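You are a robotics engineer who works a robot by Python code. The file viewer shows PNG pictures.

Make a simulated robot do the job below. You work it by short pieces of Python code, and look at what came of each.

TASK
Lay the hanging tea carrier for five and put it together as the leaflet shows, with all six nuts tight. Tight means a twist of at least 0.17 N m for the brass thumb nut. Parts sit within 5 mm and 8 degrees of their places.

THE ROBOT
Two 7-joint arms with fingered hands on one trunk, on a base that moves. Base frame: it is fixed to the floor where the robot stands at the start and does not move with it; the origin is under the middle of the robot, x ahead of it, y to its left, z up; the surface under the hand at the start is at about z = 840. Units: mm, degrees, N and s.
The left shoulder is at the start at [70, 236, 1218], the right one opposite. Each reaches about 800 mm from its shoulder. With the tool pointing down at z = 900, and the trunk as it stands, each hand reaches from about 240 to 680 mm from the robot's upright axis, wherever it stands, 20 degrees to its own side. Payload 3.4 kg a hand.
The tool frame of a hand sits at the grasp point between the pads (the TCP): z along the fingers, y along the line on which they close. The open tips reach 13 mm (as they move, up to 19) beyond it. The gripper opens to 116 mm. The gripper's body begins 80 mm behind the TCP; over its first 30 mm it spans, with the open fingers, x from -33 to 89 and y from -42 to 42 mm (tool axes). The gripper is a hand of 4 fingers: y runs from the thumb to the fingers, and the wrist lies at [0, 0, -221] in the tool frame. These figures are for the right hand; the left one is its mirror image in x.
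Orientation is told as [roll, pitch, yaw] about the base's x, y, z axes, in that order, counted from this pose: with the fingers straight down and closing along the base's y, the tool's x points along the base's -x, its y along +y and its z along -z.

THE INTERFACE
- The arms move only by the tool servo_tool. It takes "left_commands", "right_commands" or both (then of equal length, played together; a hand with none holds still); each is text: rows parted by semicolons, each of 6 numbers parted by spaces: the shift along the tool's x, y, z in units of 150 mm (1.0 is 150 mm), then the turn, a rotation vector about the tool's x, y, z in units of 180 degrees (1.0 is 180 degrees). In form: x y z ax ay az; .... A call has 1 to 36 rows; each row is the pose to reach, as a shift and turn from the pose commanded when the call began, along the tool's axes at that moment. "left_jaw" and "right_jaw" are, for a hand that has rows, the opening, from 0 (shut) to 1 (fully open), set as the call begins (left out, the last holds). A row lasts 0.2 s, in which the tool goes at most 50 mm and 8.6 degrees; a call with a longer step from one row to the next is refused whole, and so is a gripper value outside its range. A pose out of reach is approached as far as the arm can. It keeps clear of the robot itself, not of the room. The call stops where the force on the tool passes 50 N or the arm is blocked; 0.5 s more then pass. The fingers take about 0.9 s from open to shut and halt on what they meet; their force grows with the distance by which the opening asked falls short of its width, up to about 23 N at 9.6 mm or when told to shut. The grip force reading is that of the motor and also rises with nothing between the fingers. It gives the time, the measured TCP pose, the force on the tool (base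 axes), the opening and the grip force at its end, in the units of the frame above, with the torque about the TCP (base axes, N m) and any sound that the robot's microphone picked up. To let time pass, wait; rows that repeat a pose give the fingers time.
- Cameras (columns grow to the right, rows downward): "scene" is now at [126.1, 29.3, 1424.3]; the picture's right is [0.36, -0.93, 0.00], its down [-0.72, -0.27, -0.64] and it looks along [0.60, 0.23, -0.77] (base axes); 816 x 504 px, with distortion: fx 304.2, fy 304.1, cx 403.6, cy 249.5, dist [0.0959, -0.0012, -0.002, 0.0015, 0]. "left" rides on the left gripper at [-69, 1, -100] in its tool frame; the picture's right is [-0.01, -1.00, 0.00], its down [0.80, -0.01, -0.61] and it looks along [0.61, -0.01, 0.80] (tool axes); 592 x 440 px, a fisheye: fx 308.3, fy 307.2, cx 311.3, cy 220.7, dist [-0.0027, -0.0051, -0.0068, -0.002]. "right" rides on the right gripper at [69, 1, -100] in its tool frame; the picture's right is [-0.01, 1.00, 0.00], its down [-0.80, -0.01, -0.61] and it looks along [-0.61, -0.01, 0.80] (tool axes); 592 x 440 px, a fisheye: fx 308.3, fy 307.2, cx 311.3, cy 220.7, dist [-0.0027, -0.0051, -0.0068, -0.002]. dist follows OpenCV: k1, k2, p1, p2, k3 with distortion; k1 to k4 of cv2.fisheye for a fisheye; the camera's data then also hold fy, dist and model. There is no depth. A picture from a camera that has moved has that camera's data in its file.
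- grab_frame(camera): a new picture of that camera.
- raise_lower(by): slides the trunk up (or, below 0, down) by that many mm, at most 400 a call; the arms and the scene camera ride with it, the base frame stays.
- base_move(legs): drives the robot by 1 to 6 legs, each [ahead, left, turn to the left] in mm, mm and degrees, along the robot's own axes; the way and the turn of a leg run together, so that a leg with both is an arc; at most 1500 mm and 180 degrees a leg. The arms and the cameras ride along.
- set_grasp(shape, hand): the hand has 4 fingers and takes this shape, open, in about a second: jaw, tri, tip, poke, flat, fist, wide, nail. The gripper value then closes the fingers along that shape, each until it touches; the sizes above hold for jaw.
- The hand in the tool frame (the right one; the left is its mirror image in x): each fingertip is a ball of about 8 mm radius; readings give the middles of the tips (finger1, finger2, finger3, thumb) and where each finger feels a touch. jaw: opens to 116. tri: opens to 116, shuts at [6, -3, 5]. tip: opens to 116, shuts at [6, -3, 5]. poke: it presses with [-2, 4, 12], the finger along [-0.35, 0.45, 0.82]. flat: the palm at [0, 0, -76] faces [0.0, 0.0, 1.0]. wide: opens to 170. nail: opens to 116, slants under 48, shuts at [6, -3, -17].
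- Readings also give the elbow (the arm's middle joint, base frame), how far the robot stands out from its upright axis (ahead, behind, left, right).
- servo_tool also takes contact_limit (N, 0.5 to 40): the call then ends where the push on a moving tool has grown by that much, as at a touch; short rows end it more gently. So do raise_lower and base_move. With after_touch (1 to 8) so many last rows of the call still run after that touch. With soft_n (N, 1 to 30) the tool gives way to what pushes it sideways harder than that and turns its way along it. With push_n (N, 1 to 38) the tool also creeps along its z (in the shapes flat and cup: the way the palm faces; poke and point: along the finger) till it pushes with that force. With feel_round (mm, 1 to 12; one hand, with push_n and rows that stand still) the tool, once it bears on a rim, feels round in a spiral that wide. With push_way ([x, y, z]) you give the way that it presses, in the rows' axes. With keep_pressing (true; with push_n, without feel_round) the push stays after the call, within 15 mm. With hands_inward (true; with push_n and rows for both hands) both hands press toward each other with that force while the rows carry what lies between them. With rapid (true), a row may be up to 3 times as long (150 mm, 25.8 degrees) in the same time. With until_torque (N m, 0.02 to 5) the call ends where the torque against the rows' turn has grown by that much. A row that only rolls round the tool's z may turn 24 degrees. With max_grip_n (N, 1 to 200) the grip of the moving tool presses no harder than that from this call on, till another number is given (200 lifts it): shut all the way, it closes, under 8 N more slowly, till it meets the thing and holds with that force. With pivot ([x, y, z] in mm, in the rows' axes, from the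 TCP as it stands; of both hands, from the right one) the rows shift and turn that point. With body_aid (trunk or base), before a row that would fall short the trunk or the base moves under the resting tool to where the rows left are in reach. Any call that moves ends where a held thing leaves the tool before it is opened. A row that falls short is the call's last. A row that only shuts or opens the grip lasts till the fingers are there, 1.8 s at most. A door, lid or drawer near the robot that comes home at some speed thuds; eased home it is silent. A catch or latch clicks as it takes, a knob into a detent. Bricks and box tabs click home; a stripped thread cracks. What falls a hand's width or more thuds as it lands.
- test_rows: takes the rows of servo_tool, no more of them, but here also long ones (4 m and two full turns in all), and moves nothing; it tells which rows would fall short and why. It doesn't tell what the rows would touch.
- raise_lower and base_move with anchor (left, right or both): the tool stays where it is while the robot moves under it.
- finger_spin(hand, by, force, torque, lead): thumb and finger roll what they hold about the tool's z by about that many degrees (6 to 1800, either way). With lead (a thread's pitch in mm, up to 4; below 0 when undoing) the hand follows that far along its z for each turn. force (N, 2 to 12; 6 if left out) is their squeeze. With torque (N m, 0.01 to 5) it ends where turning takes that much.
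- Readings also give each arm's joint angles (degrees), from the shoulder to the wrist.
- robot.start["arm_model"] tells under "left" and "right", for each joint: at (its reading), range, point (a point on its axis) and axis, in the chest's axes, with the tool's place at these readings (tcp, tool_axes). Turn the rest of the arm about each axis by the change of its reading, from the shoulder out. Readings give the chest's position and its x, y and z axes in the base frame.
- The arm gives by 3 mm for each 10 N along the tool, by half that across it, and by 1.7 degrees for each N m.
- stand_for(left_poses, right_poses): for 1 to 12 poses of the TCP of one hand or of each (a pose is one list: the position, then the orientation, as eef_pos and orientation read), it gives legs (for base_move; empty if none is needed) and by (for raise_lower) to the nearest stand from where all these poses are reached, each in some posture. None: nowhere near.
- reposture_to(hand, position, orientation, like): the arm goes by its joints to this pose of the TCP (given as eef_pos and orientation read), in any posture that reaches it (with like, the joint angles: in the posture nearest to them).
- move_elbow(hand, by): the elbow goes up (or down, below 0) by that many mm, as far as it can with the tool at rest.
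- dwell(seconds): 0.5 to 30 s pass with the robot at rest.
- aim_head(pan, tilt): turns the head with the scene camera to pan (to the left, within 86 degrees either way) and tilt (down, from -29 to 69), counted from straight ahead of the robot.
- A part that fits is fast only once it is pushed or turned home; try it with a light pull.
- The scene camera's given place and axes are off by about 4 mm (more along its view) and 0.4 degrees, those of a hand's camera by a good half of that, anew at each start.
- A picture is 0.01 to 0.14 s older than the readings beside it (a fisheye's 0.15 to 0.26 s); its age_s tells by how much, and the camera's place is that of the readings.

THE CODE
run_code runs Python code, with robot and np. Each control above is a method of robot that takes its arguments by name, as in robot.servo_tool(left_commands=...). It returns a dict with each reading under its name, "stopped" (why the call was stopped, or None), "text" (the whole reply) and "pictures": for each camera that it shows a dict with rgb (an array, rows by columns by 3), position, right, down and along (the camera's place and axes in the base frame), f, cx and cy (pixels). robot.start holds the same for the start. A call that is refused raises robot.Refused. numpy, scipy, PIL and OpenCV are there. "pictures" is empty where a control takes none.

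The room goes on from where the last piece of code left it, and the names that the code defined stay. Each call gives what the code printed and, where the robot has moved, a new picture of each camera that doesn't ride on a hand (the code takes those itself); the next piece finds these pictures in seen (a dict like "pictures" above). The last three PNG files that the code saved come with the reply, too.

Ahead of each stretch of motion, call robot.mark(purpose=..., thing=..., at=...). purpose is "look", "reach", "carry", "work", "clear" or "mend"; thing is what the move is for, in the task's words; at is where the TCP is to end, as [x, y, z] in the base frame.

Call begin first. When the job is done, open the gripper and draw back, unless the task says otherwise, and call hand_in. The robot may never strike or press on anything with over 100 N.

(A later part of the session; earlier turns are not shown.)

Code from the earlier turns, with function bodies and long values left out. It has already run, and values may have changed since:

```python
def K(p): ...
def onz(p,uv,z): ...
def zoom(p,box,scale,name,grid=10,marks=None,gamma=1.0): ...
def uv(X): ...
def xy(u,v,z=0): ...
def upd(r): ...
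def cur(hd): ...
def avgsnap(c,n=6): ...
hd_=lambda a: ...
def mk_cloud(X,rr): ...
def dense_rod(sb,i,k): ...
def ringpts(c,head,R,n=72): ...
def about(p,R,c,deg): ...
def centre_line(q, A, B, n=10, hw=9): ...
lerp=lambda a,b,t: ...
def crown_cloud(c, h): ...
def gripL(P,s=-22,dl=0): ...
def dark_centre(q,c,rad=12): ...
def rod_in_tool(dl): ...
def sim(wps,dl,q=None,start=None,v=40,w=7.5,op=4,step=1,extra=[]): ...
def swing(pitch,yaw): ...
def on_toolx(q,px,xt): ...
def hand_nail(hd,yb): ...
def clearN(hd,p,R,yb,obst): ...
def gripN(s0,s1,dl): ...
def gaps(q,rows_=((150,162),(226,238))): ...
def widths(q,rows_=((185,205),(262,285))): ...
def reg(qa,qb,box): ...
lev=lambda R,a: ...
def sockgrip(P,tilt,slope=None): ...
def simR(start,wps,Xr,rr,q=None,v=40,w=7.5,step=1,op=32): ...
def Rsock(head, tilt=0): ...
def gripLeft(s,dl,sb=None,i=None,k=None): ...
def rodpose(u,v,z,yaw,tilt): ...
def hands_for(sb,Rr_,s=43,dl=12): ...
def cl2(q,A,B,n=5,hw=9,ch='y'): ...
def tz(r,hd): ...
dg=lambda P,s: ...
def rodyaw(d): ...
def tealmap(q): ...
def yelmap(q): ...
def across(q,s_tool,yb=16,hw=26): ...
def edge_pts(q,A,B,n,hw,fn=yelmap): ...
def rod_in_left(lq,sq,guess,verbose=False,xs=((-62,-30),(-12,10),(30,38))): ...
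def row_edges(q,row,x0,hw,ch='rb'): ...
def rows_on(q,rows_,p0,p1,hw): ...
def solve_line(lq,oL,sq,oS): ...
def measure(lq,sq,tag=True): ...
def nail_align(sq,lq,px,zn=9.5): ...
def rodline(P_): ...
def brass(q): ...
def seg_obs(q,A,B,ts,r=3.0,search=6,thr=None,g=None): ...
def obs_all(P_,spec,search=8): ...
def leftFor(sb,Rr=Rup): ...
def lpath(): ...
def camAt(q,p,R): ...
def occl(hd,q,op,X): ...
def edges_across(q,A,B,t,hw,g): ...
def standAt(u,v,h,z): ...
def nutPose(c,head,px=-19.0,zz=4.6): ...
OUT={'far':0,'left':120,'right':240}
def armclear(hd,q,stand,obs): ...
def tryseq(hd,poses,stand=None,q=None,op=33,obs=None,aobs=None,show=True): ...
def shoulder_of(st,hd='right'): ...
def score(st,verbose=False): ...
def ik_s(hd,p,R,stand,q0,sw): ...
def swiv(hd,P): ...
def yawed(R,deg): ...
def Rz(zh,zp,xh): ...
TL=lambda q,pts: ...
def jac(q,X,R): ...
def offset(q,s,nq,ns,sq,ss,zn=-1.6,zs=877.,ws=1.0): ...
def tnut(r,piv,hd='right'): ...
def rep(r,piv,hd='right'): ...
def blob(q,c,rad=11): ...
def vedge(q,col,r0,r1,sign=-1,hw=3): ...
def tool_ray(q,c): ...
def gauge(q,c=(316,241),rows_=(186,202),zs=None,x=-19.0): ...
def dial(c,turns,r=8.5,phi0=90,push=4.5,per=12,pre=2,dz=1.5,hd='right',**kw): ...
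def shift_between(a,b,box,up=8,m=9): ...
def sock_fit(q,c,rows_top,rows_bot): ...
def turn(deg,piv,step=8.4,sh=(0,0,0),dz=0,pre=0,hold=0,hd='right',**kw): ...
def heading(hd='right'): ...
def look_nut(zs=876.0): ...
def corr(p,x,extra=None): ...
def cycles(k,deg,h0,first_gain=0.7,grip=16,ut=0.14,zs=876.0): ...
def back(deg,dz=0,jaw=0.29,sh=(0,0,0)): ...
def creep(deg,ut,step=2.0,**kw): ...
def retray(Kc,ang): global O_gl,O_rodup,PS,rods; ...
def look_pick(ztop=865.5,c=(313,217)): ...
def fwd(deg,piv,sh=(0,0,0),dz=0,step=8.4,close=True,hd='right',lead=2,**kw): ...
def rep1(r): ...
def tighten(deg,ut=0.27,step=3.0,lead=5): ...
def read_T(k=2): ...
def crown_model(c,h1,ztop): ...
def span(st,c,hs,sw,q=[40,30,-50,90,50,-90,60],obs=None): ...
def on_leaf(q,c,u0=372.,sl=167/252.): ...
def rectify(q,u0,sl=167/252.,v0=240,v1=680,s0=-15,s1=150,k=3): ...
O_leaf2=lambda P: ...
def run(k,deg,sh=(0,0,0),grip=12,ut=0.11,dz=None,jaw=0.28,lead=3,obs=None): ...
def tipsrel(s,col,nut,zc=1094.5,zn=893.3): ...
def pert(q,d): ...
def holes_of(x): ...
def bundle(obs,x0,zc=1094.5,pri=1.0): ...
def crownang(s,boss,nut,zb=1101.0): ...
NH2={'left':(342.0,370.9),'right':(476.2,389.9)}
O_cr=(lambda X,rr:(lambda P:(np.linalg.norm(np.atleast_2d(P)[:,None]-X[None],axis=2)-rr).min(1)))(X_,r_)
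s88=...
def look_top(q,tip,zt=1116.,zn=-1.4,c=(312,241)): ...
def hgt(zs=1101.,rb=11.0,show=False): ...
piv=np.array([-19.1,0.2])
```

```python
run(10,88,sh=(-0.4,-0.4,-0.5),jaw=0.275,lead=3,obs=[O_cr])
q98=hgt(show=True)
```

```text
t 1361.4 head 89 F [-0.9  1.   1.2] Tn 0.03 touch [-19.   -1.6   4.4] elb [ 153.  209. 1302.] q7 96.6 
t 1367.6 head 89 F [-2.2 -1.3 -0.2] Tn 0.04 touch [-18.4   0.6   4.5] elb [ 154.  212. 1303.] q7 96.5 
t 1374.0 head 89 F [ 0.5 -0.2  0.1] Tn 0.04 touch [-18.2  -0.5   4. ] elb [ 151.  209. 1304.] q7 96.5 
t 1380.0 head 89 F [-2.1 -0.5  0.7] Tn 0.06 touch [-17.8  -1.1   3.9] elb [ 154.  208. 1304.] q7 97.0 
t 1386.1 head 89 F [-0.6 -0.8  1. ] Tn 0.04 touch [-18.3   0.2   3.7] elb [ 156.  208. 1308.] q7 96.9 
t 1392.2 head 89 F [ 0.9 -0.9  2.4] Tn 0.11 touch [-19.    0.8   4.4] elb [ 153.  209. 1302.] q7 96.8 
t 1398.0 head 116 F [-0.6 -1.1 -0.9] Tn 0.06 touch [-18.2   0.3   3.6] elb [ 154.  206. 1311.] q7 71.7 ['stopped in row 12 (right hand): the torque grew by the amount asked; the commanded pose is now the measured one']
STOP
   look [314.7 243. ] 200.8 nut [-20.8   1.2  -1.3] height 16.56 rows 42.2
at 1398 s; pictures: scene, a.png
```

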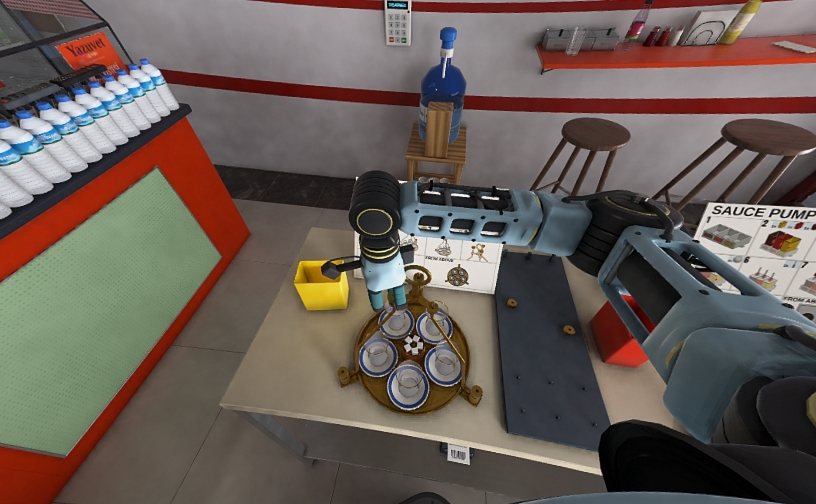

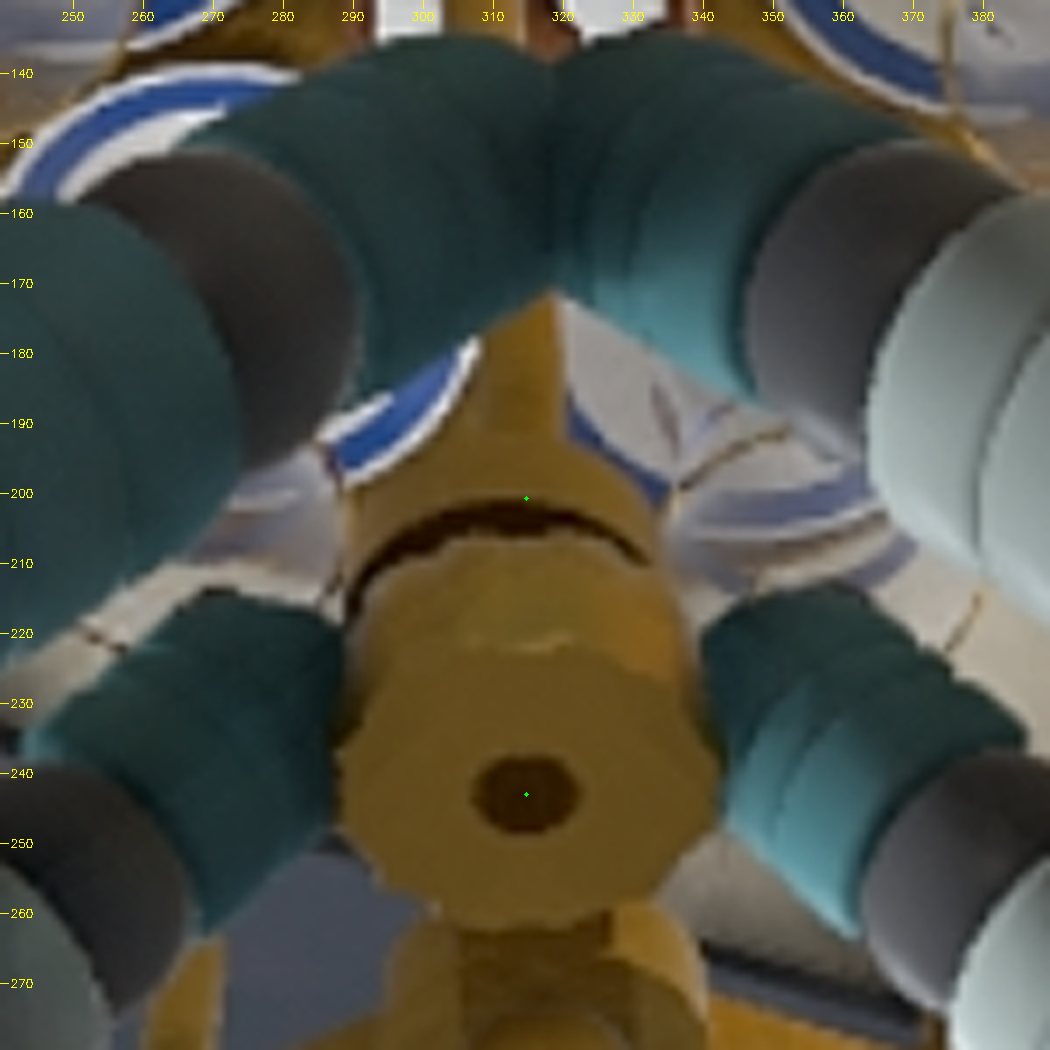

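```python
r=back(60,jaw=0.275,sh=(-0.4,0,0)); 
r=tighten(80,ut=0.26); print(heading()); read_T(1)
q99=hgt(show=True); s99=avgsnap('scene',3); zoom(s99,(365,255,445,325),12,'b.png',gamma=0.8)
```

```text
t 1408.8 head 112 F [-0.6 -0.9 -0.4] Tn 0.29 touch [-18.8   0.8   4. ] elb [ 155.  208. 1306.] q7 75.6 ['stopped in row 28 (right hand): the torque grew by the amount asked; the commanded pose is now the measured one']
111.9
torque [0.288, 0.216]
   look [317.4 243.6] 202.3 nut [-21.1   2.4  -1.3] height 15.77 rows 41.2
at 1409 s; pictures: scene, a.png, b.png
```

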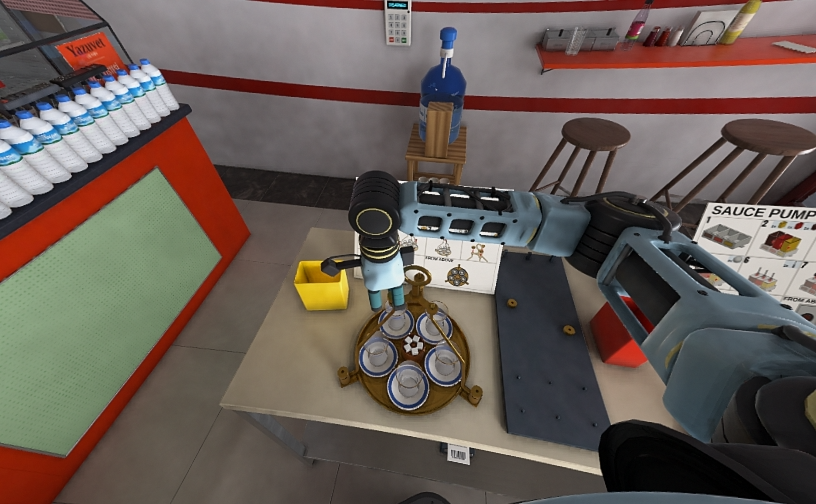

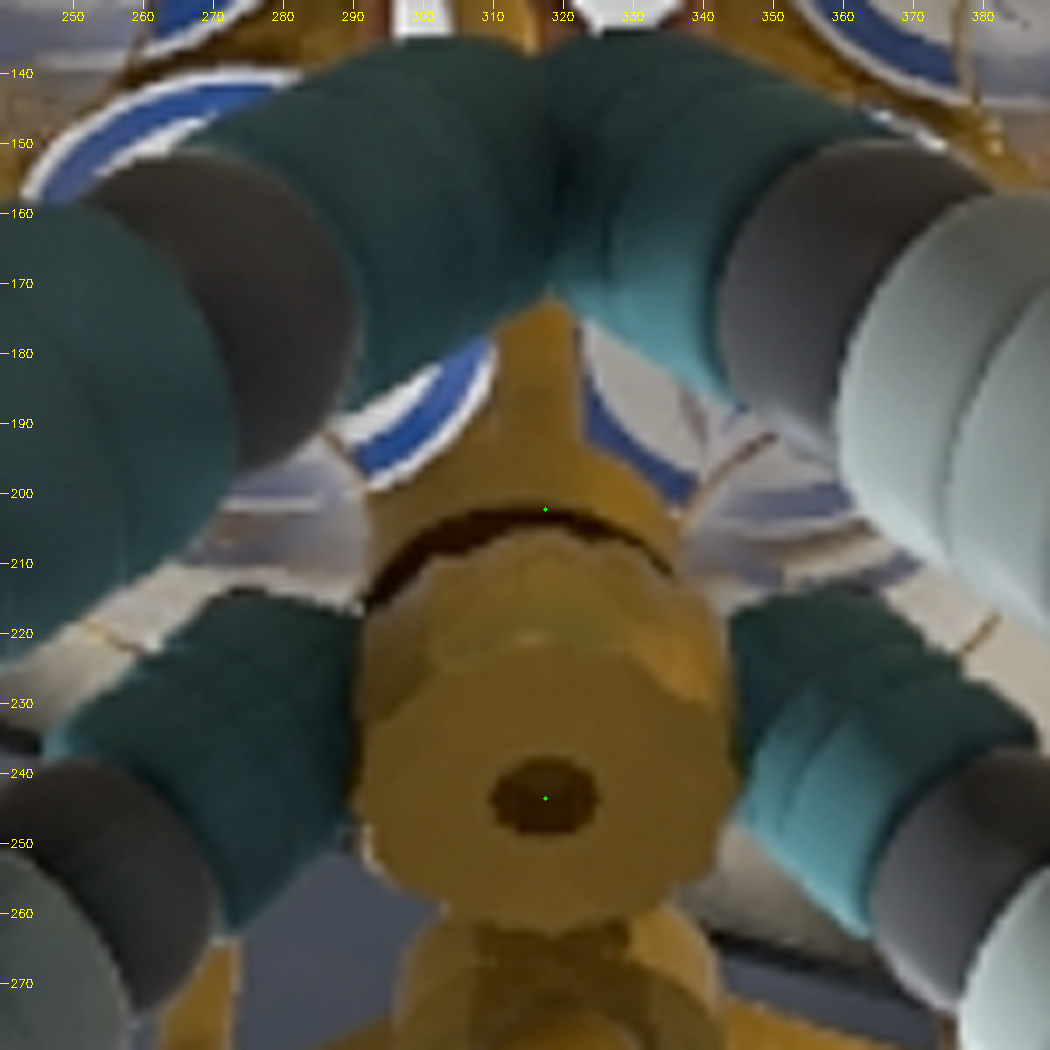

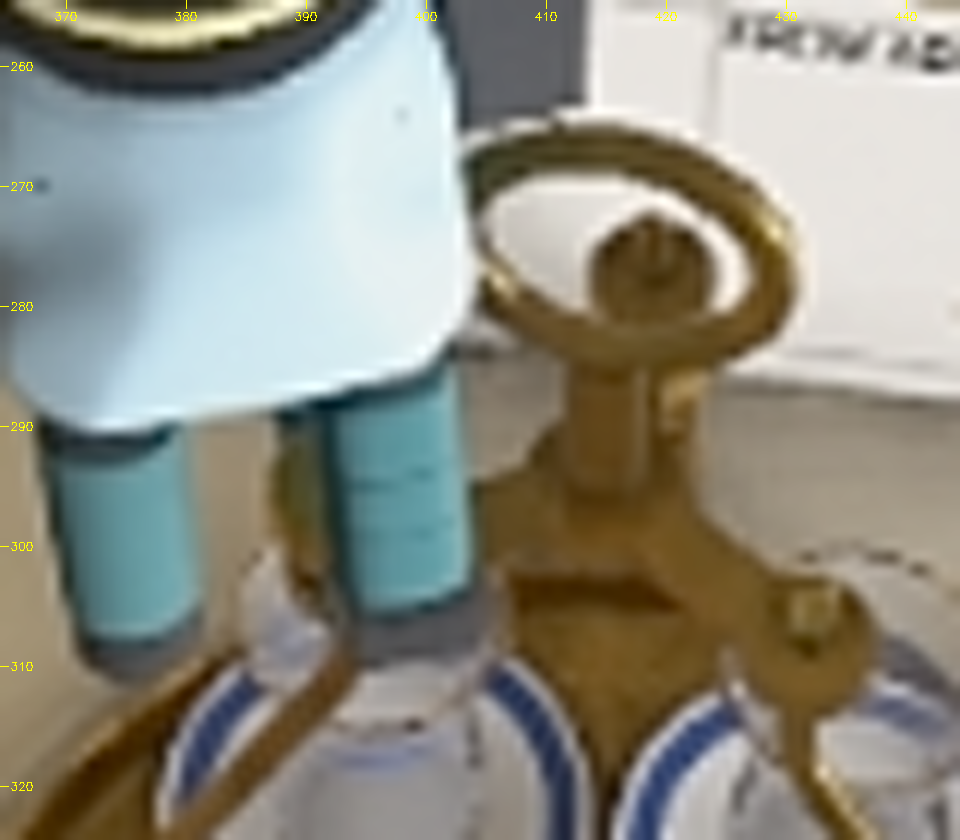

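```python
def crown2(s,boss,zb=1101.0,nut=None):
    B={k:uv(onz(s,boss[k],zb)) for k in boss}; ks=list(B); 
    if nut is None:
        nut={k:blob(s,NH2[k],2) for k in NH2}
    Np={k:uv(onz(s,nut[k],893.3)) for k in nut}; d=Np['left']-Np['right']; a0=np.degrees(np.arctan2(d[1],d[0]))-90
    K_=(Np['left']+Np['right'])[:2]/2+86.0*np.array([np.cos(np.radians(a0)),np.sin(np.radians(a0))])
    z=np.array([B[k][0]+1j*B[k][1] for k in ks]); m=np.array([42.6*np.exp(1j*np.radians(OUT[k])) for k in ks])
    w=np.vdot(m-m.mean(),z-z.mean()); a=np.angle(w); c=z.mean()-m.mean()*np.exp(1j*a)
    print('nuts',{k:np.round(nut[k],1) for k in nut},'tray',np.round(K_,1),'angle %.2f'%a0,'crown centre %.1f %.1f'%(c.real,c.imag),'crown angle to tray %.1f'%(np.degrees(a)-a0),'scale %.3f'%(abs(w)/np.vdot(m-m.mean(),m-m.mean()).real))
    return {k:np.array(xy((c+42.6*np.exp(1j*(a+np.radians(OUT[k])))).real,(c+42.6*np.exp(1j*(a+np.radians(OUT[k])))).imag,0)) for k in OUT}
crown2(s88,{'far':(416.2,276.3),'right':(431.6,306.0)})
crown2(s99,{'far':(418.5,277.3),'right':(431.5,308.0)})
read_T(2)
```

```text
nuts {'left': array([342.1, 371.2]), 'right': array([476.2, 390.4])} tray [170.3 459.2] angle 0.70 crown centre 172.1 460.5 crown angle to tray -1.3 scale 1.008
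nuts {'left': array([342.3, 371.1]), 'right': array([476.5, 390.5])} tray [170.5 459.5] angle 0.63 crown centre 170.3 459.8 crown angle to tray -5.3 scale 1.006
torque [0.216, 0.212, 0.22]
at 1410 s; pictures: scene
```

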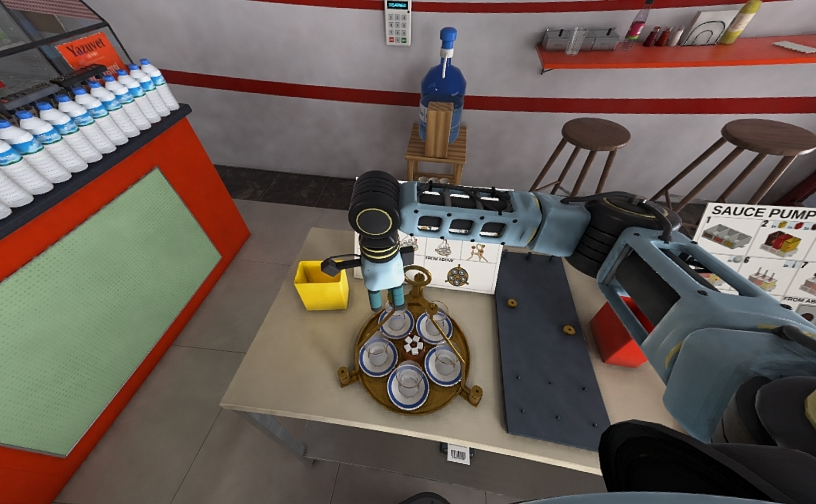

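```python
def creep2(deg,sh,ut,n=6):
    s='; '.join('%.5f %.5f 0 0 0 %.5f'%(sh[0]*min(1,(i+1)/(n-2))/150,sh[1]*min(1,(i+1)/(n-2))/150,deg*(i+1)/n/180) for i in range(n))
    r=robot.servo_tool(right_commands=s,pivot=[float(piv[0]),float(piv[1]),0.0],until_torque=ut); upd(r); rep1(r); return r
p,R=cur('right'); sh=R.T@(2.0*hd_(210)); print(sh)
r=creep2(12,sh,0.13); read_T(1)
s100=avgsnap('scene',3); zoom(s100,(365,255,445,325),12,'b.png',gamma=0.8); q100=hgt(show=True)
```

```text
[-0.3 -2.   0. ]
t 1411.6 head 108 F [1.5 1.6 1. ] Tn 0.21 touch [-18.3   1.4   3.8] elb [ 152.  209. 1307.] q7 79.6 ['stopped in row 5 (right hand): the torque grew by the amount asked; the commanded pose is now the measured one']
torque [0.209, 0.199]
   look [317.5 242.9] 200.7 nut [-20.3   2.4  -1.8] height 16.34 rows 42.2
at 1412 s; pictures: scene, b.png, a.png
```

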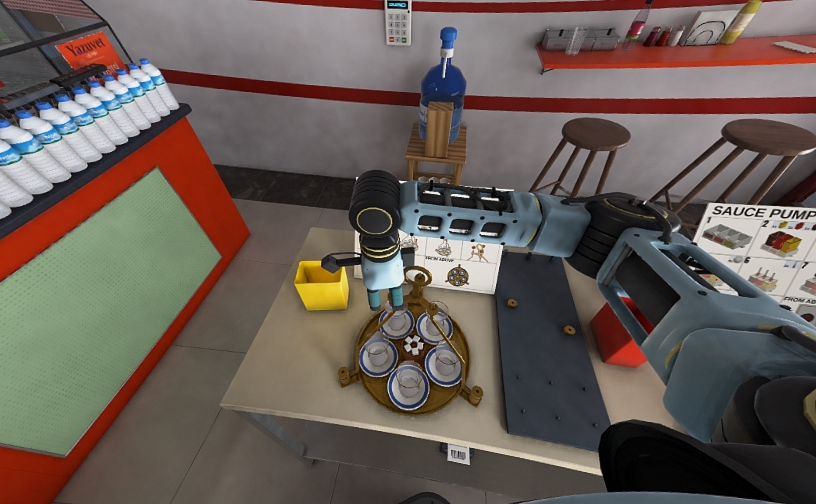

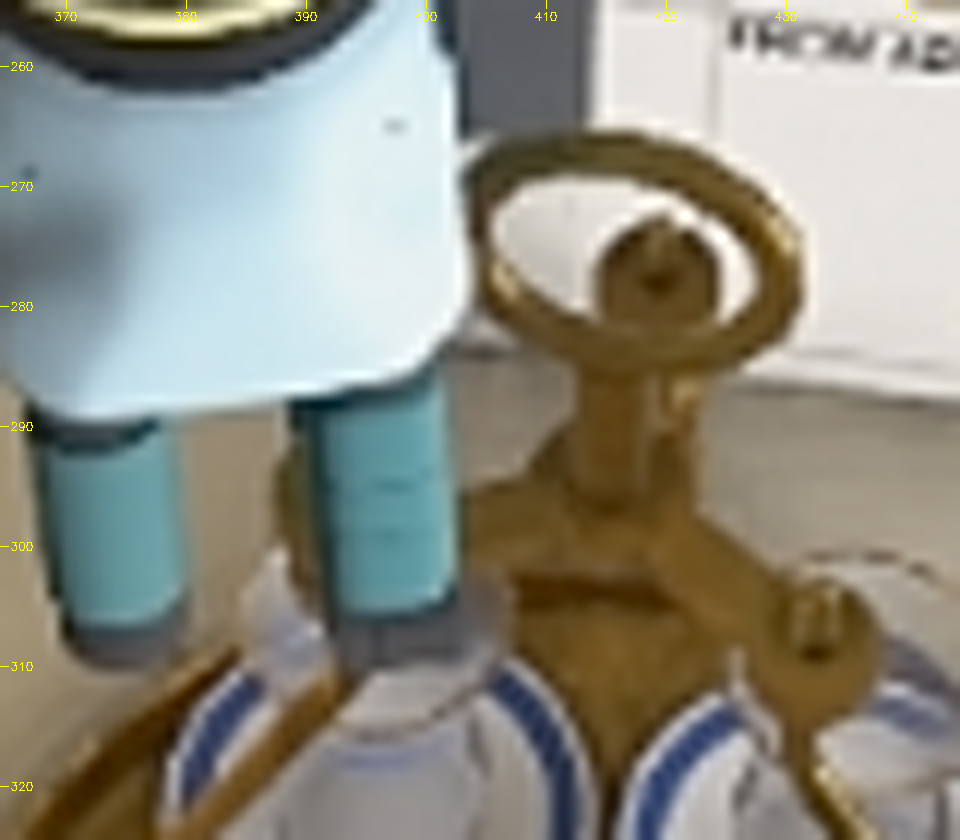

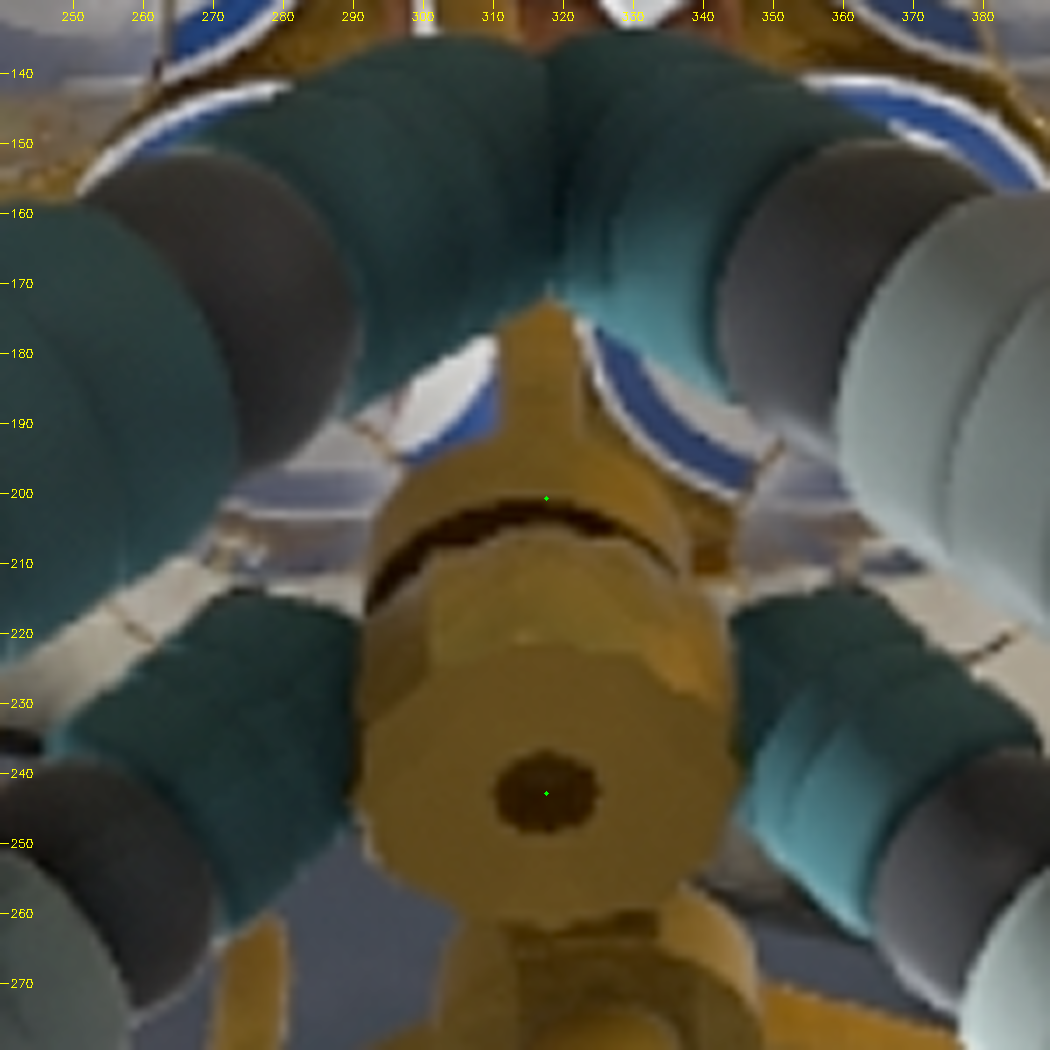

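```python
p,R=cur('right'); sh=R.T@(2.5*hd_(210))
r=creep2(14,sh,0.3,n=8); read_T(1)
s100=avgsnap('scene',3); zoom(s100,(365,255,445,325),12,'b.png',gamma=0.8); q100=hgt(show=True)
```

```text
t 1415.4 head 94 F [0.8 4.  2.7] Tn 0.11 touch [-18.    2.4   3.8] elb [ 155.  208. 1304.] q7 92.7 
torque [0.114, -0.032]
   look [317.8 239. ] 198.2 nut [-19.2   2.6  -0.5] height 15.43 rows 40.8
at 1416 s; pictures: scene, b.png, a.png
```

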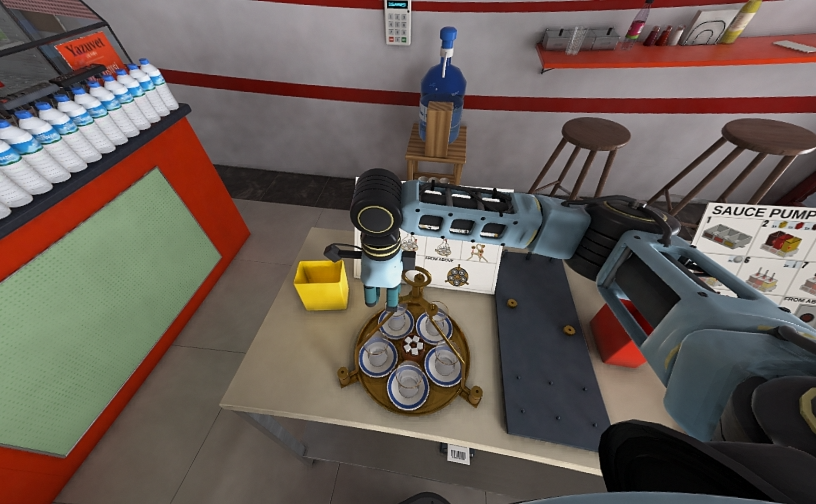

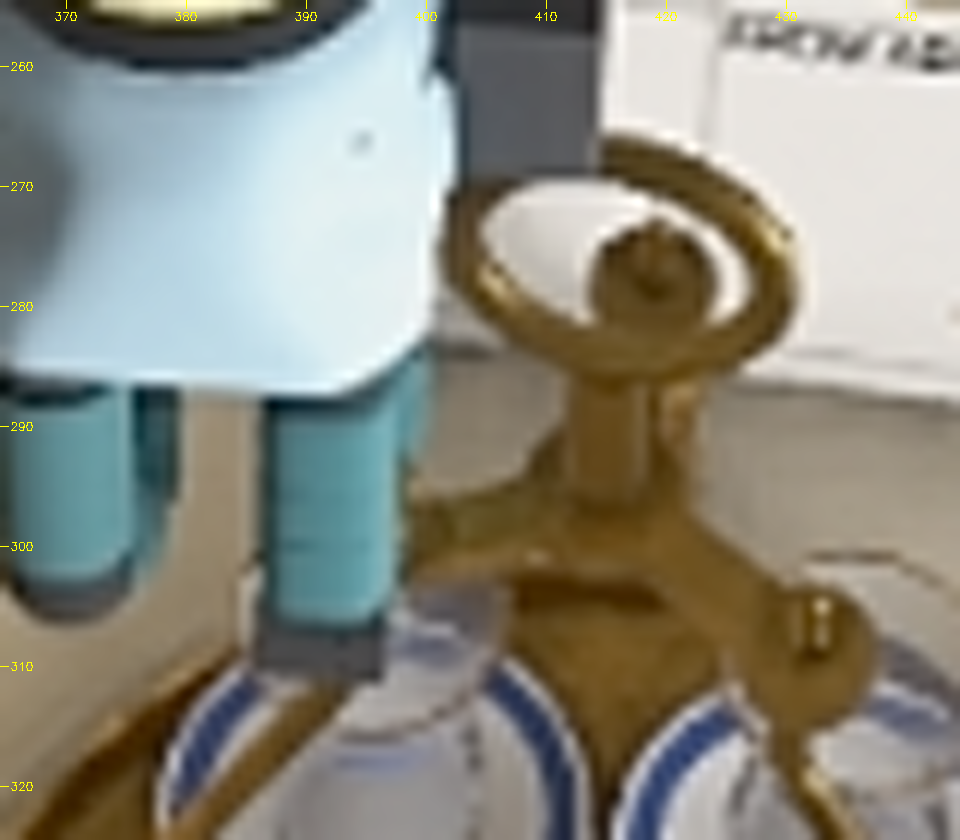

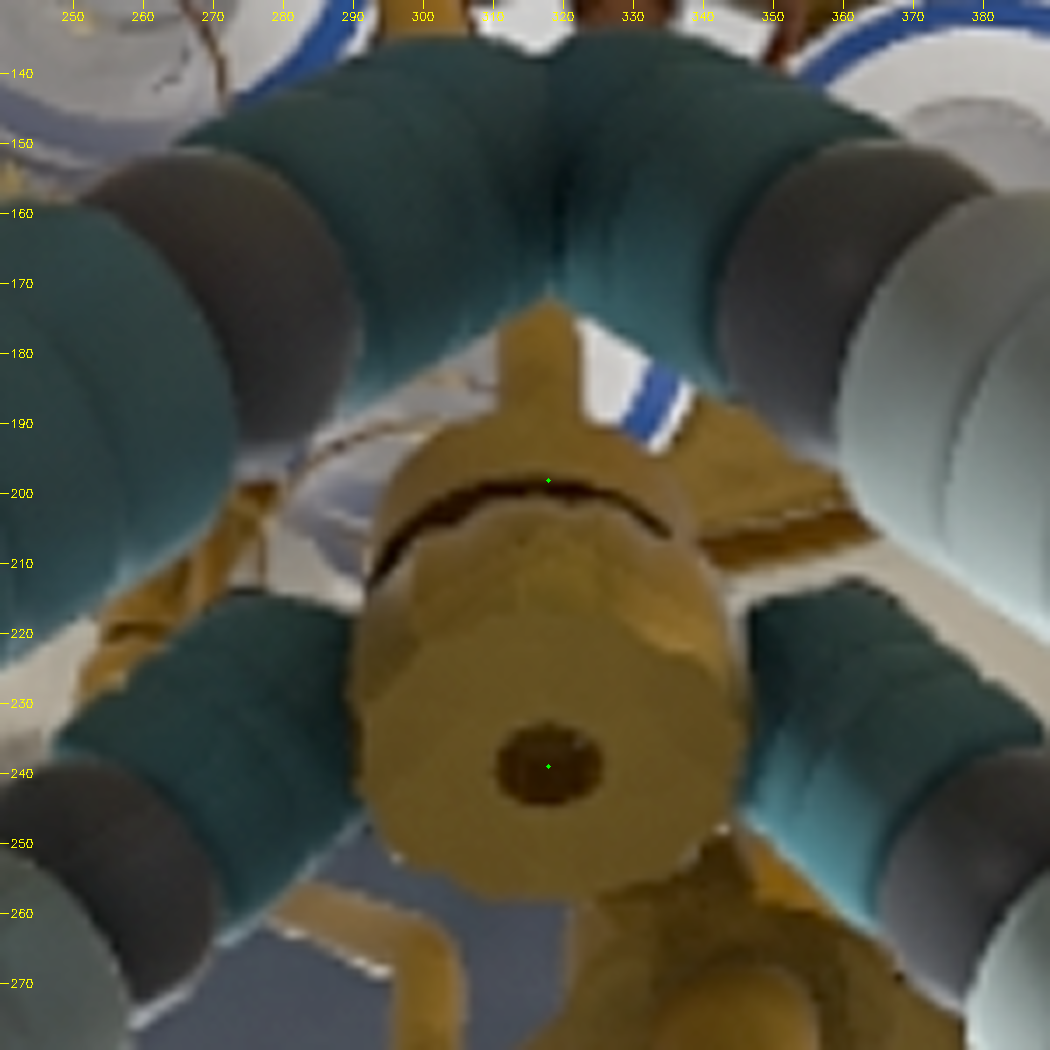

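```python
p,R=cur('right'); sh=R.T@(2.0*hd_(30))
r=back(80,jaw=0.275,sh=(sh[0],sh[1],0)); rep1(r)
s101=avgsnap('scene',3); zoom(s101,(365,255,445,325),12,'b.png',gamma=0.8); q101=hgt(show=True)
```

```text
t 1418.5 head 174 F [ 0.3  0.1 -0.4] Tn -0.04 touch None elb [ 155.  191. 1318.] q7 16.7 
   look [319.9 247.1] 203.5 nut [-22.8   3.5  -1.8] height 17.71 rows 43.6
at 1418 s; pictures: scene, b.png, a.png
```

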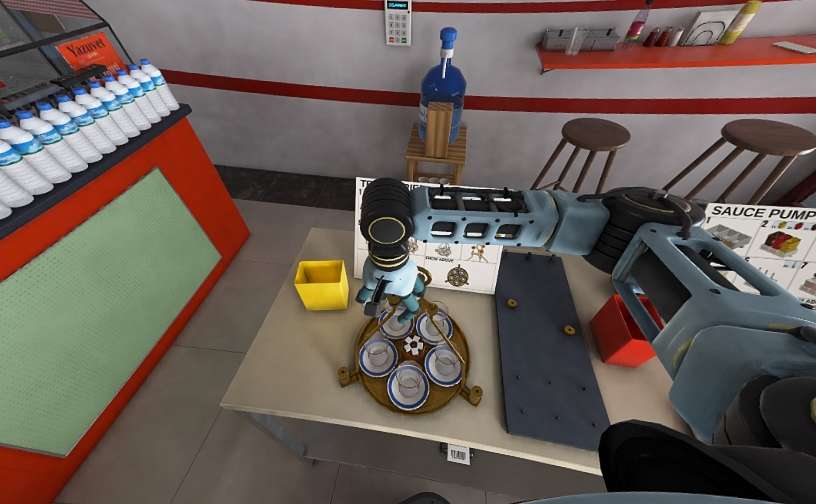

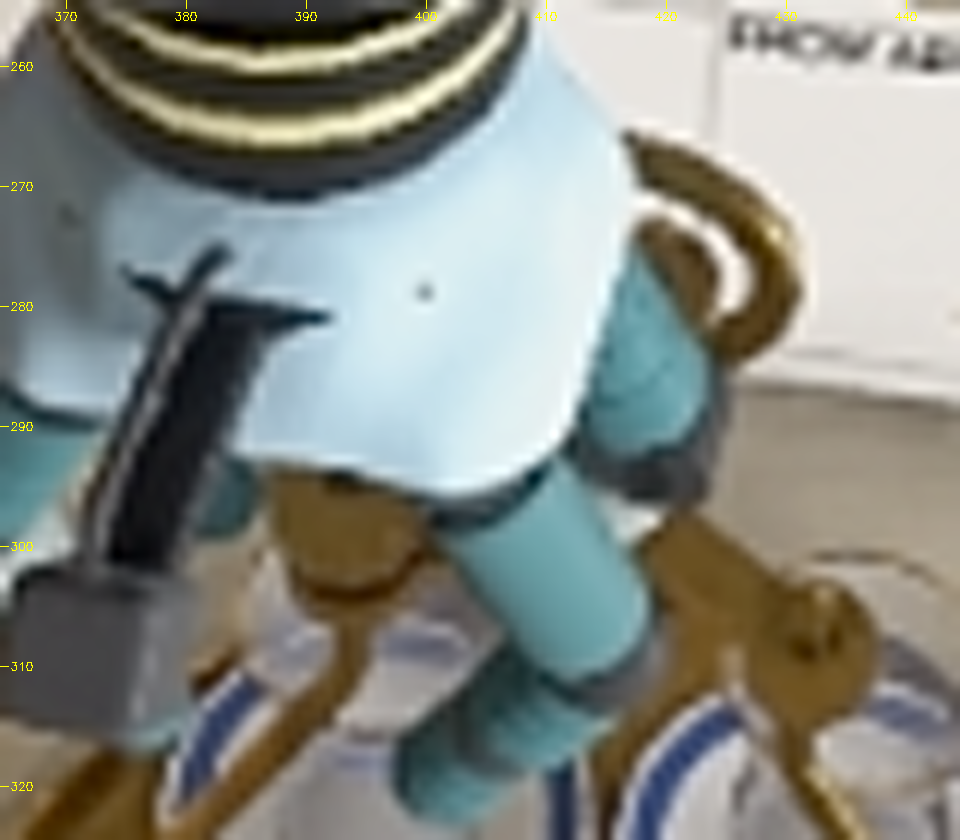

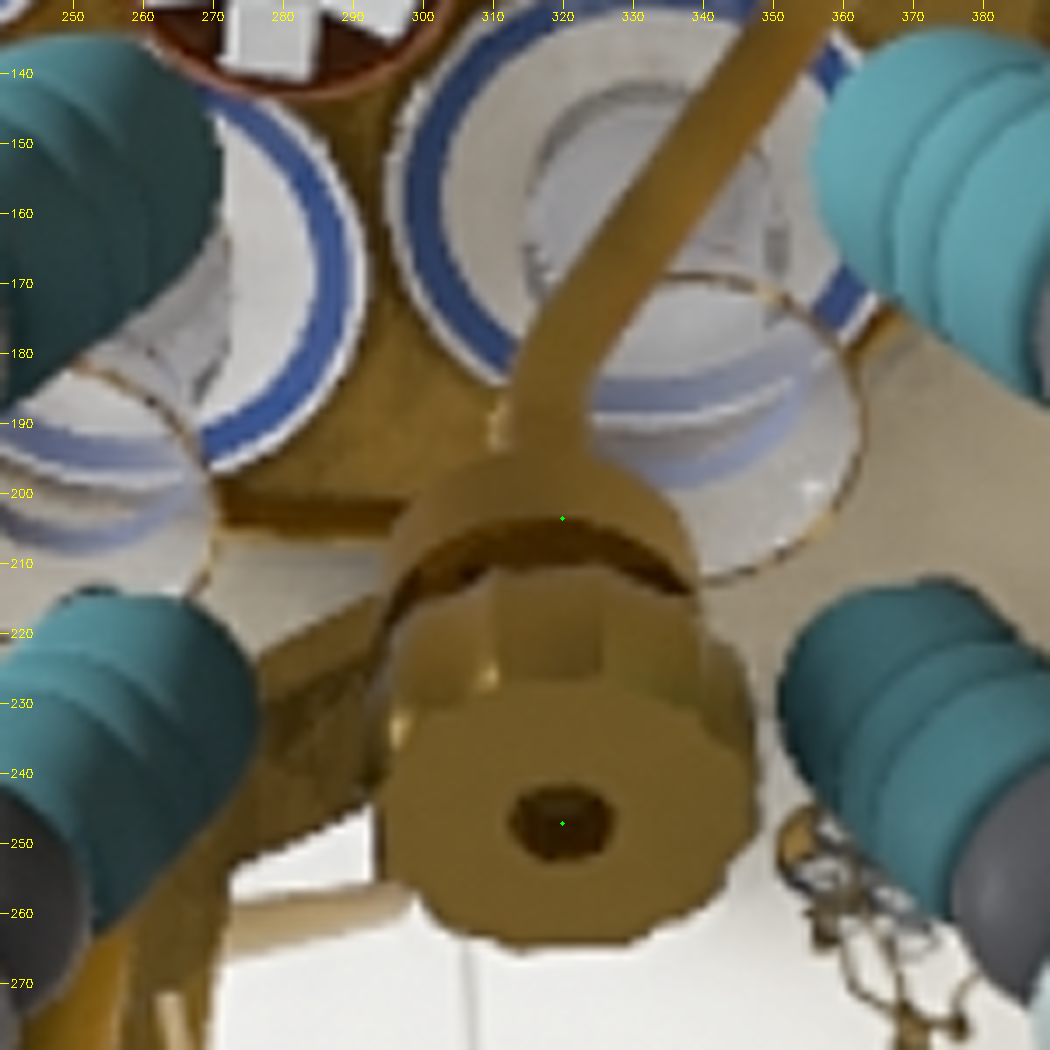

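```python
def tighten2(deg,ut=0.27,step=3.0,lead=5,sh=(0,0,0)):
    n=int(np.ceil(deg/step)); a=np.r_[0.1*np.arange(1,lead+1),0.5+(deg-0.5)*np.arange(1,n+1)/n]
    s='; '.join('%.5f %.5f %.5f 0 0 %.5f'%(sh[0]/150,sh[1]/150,sh[2]/150,x/180) for x in a)
    r=robot.servo_tool(right_commands=s,pivot=[float(piv[0]),float(piv[1]),0.0],until_torque=ut,max_grip_n=200,right_jaw=0.0); upd(r); rep1(r); return r
r=tighten2(42,ut=0.29,sh=(-2.7,2.0,0)); read_T(1)
s102=avgsnap('scene',3); zoom(s102,(365,255,445,325),12,'b.png',gamma=0.8); q102=hgt(show=True)
```

```text
t 1423.8 head 141 F [-0.6  0.3 -1.6] Tn 0.22 touch [-18.5   0.2   4.4] elb [ 155.  207. 1317.] q7 47.9 ['stopped in row 17 (right hand): the torque grew by the amount asked; the commanded pose is now the measured one']
torque [0.223, 0.219]
   look [313.7 242.8] 199.6 nut [-20.5   0.8  -1.4] height 17.29 rows 43.2
at 1424 s; pictures: scene, b.png, a.png
```

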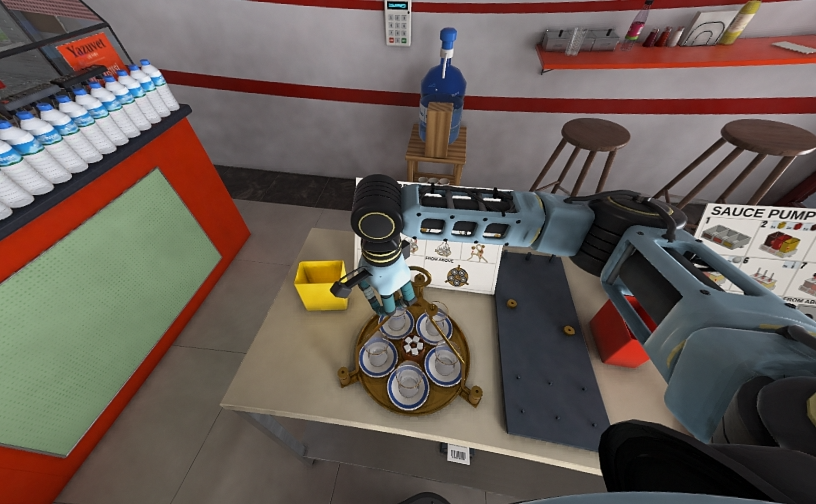

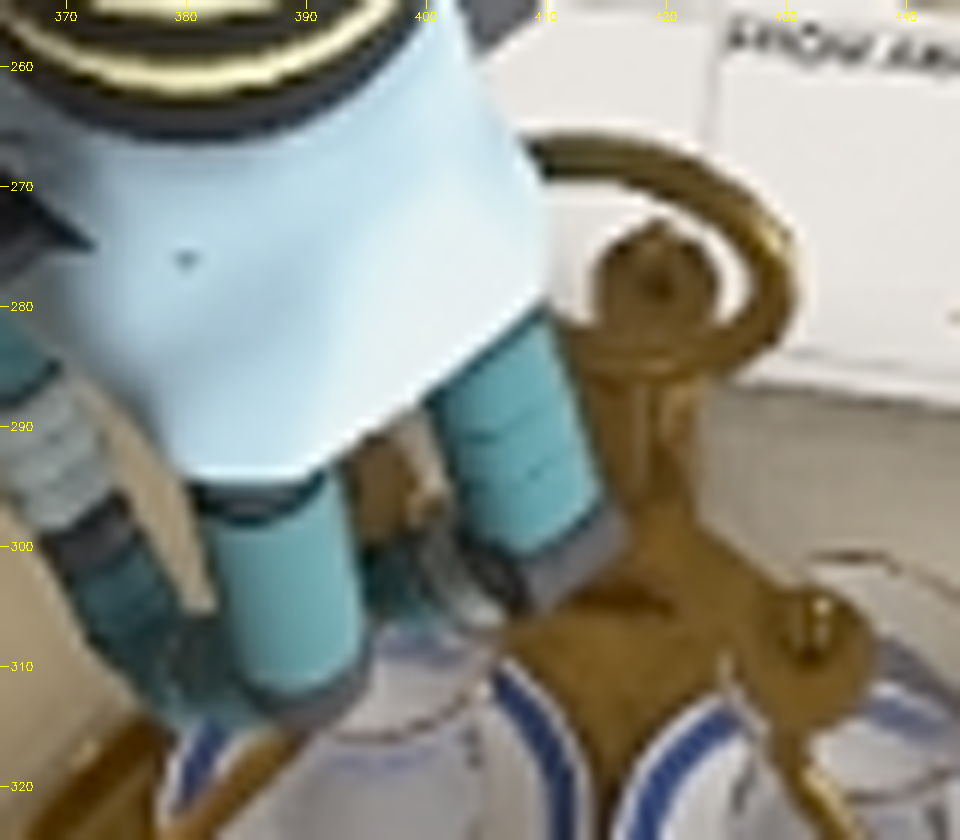

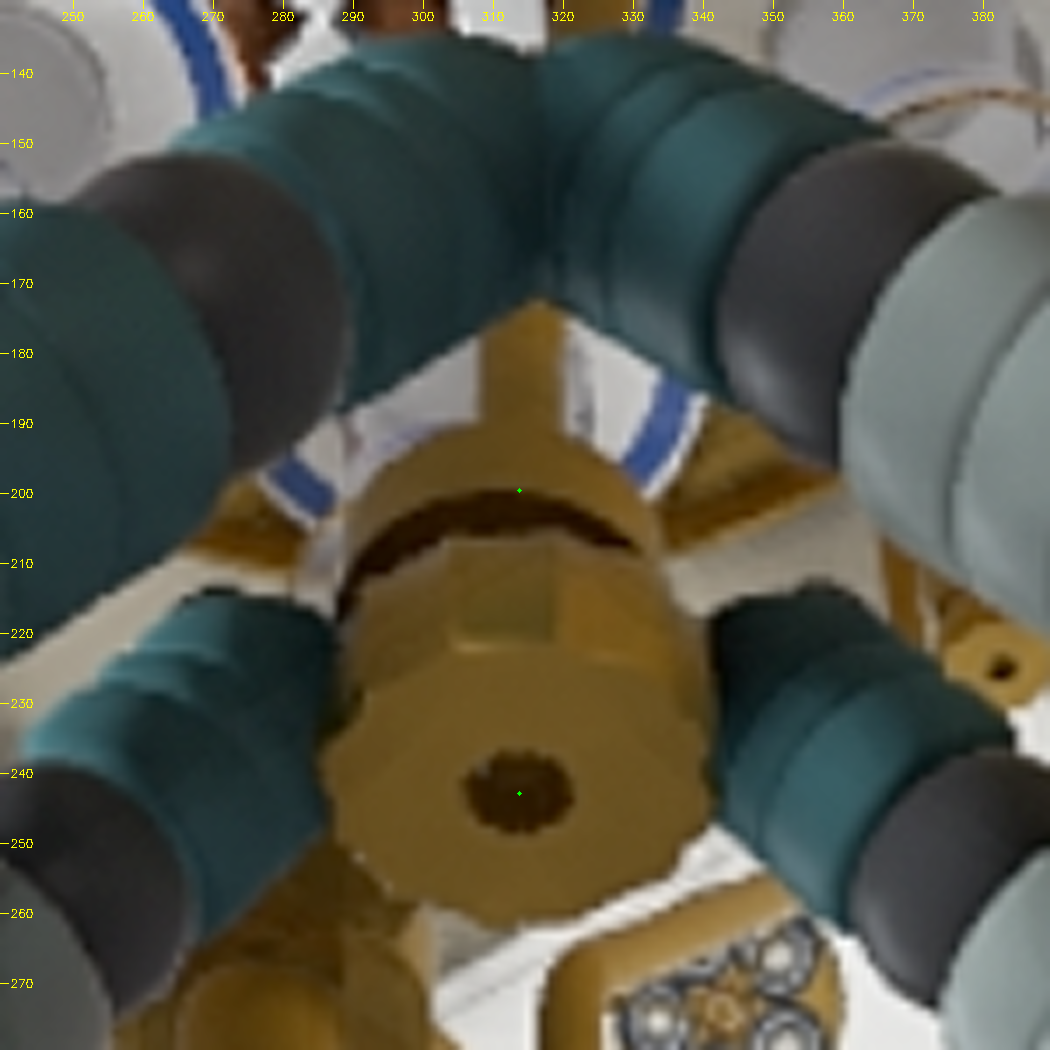

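```python
r=creep(7,0.14); rep1(r); read_T(1)
s102=avgsnap('scene',3); zoom(s102,(365,255,445,325),12,'b.png',gamma=0.8); q103=hgt(show=True)
```

```text
t 1425.5 head 134 F [-0.4  1.4 -1.3] Tn 0.30 touch [-18.2   0.1   4.6] elb [ 152.  203. 1314.] q7 54.1 
torque [0.302, 0.222]
   look [313.1 241.7] 199.4 nut [-20.4   0.5  -0.9] height 16.62 rows 42.2
at 1426 s; pictures: scene, b.png, a.png
```

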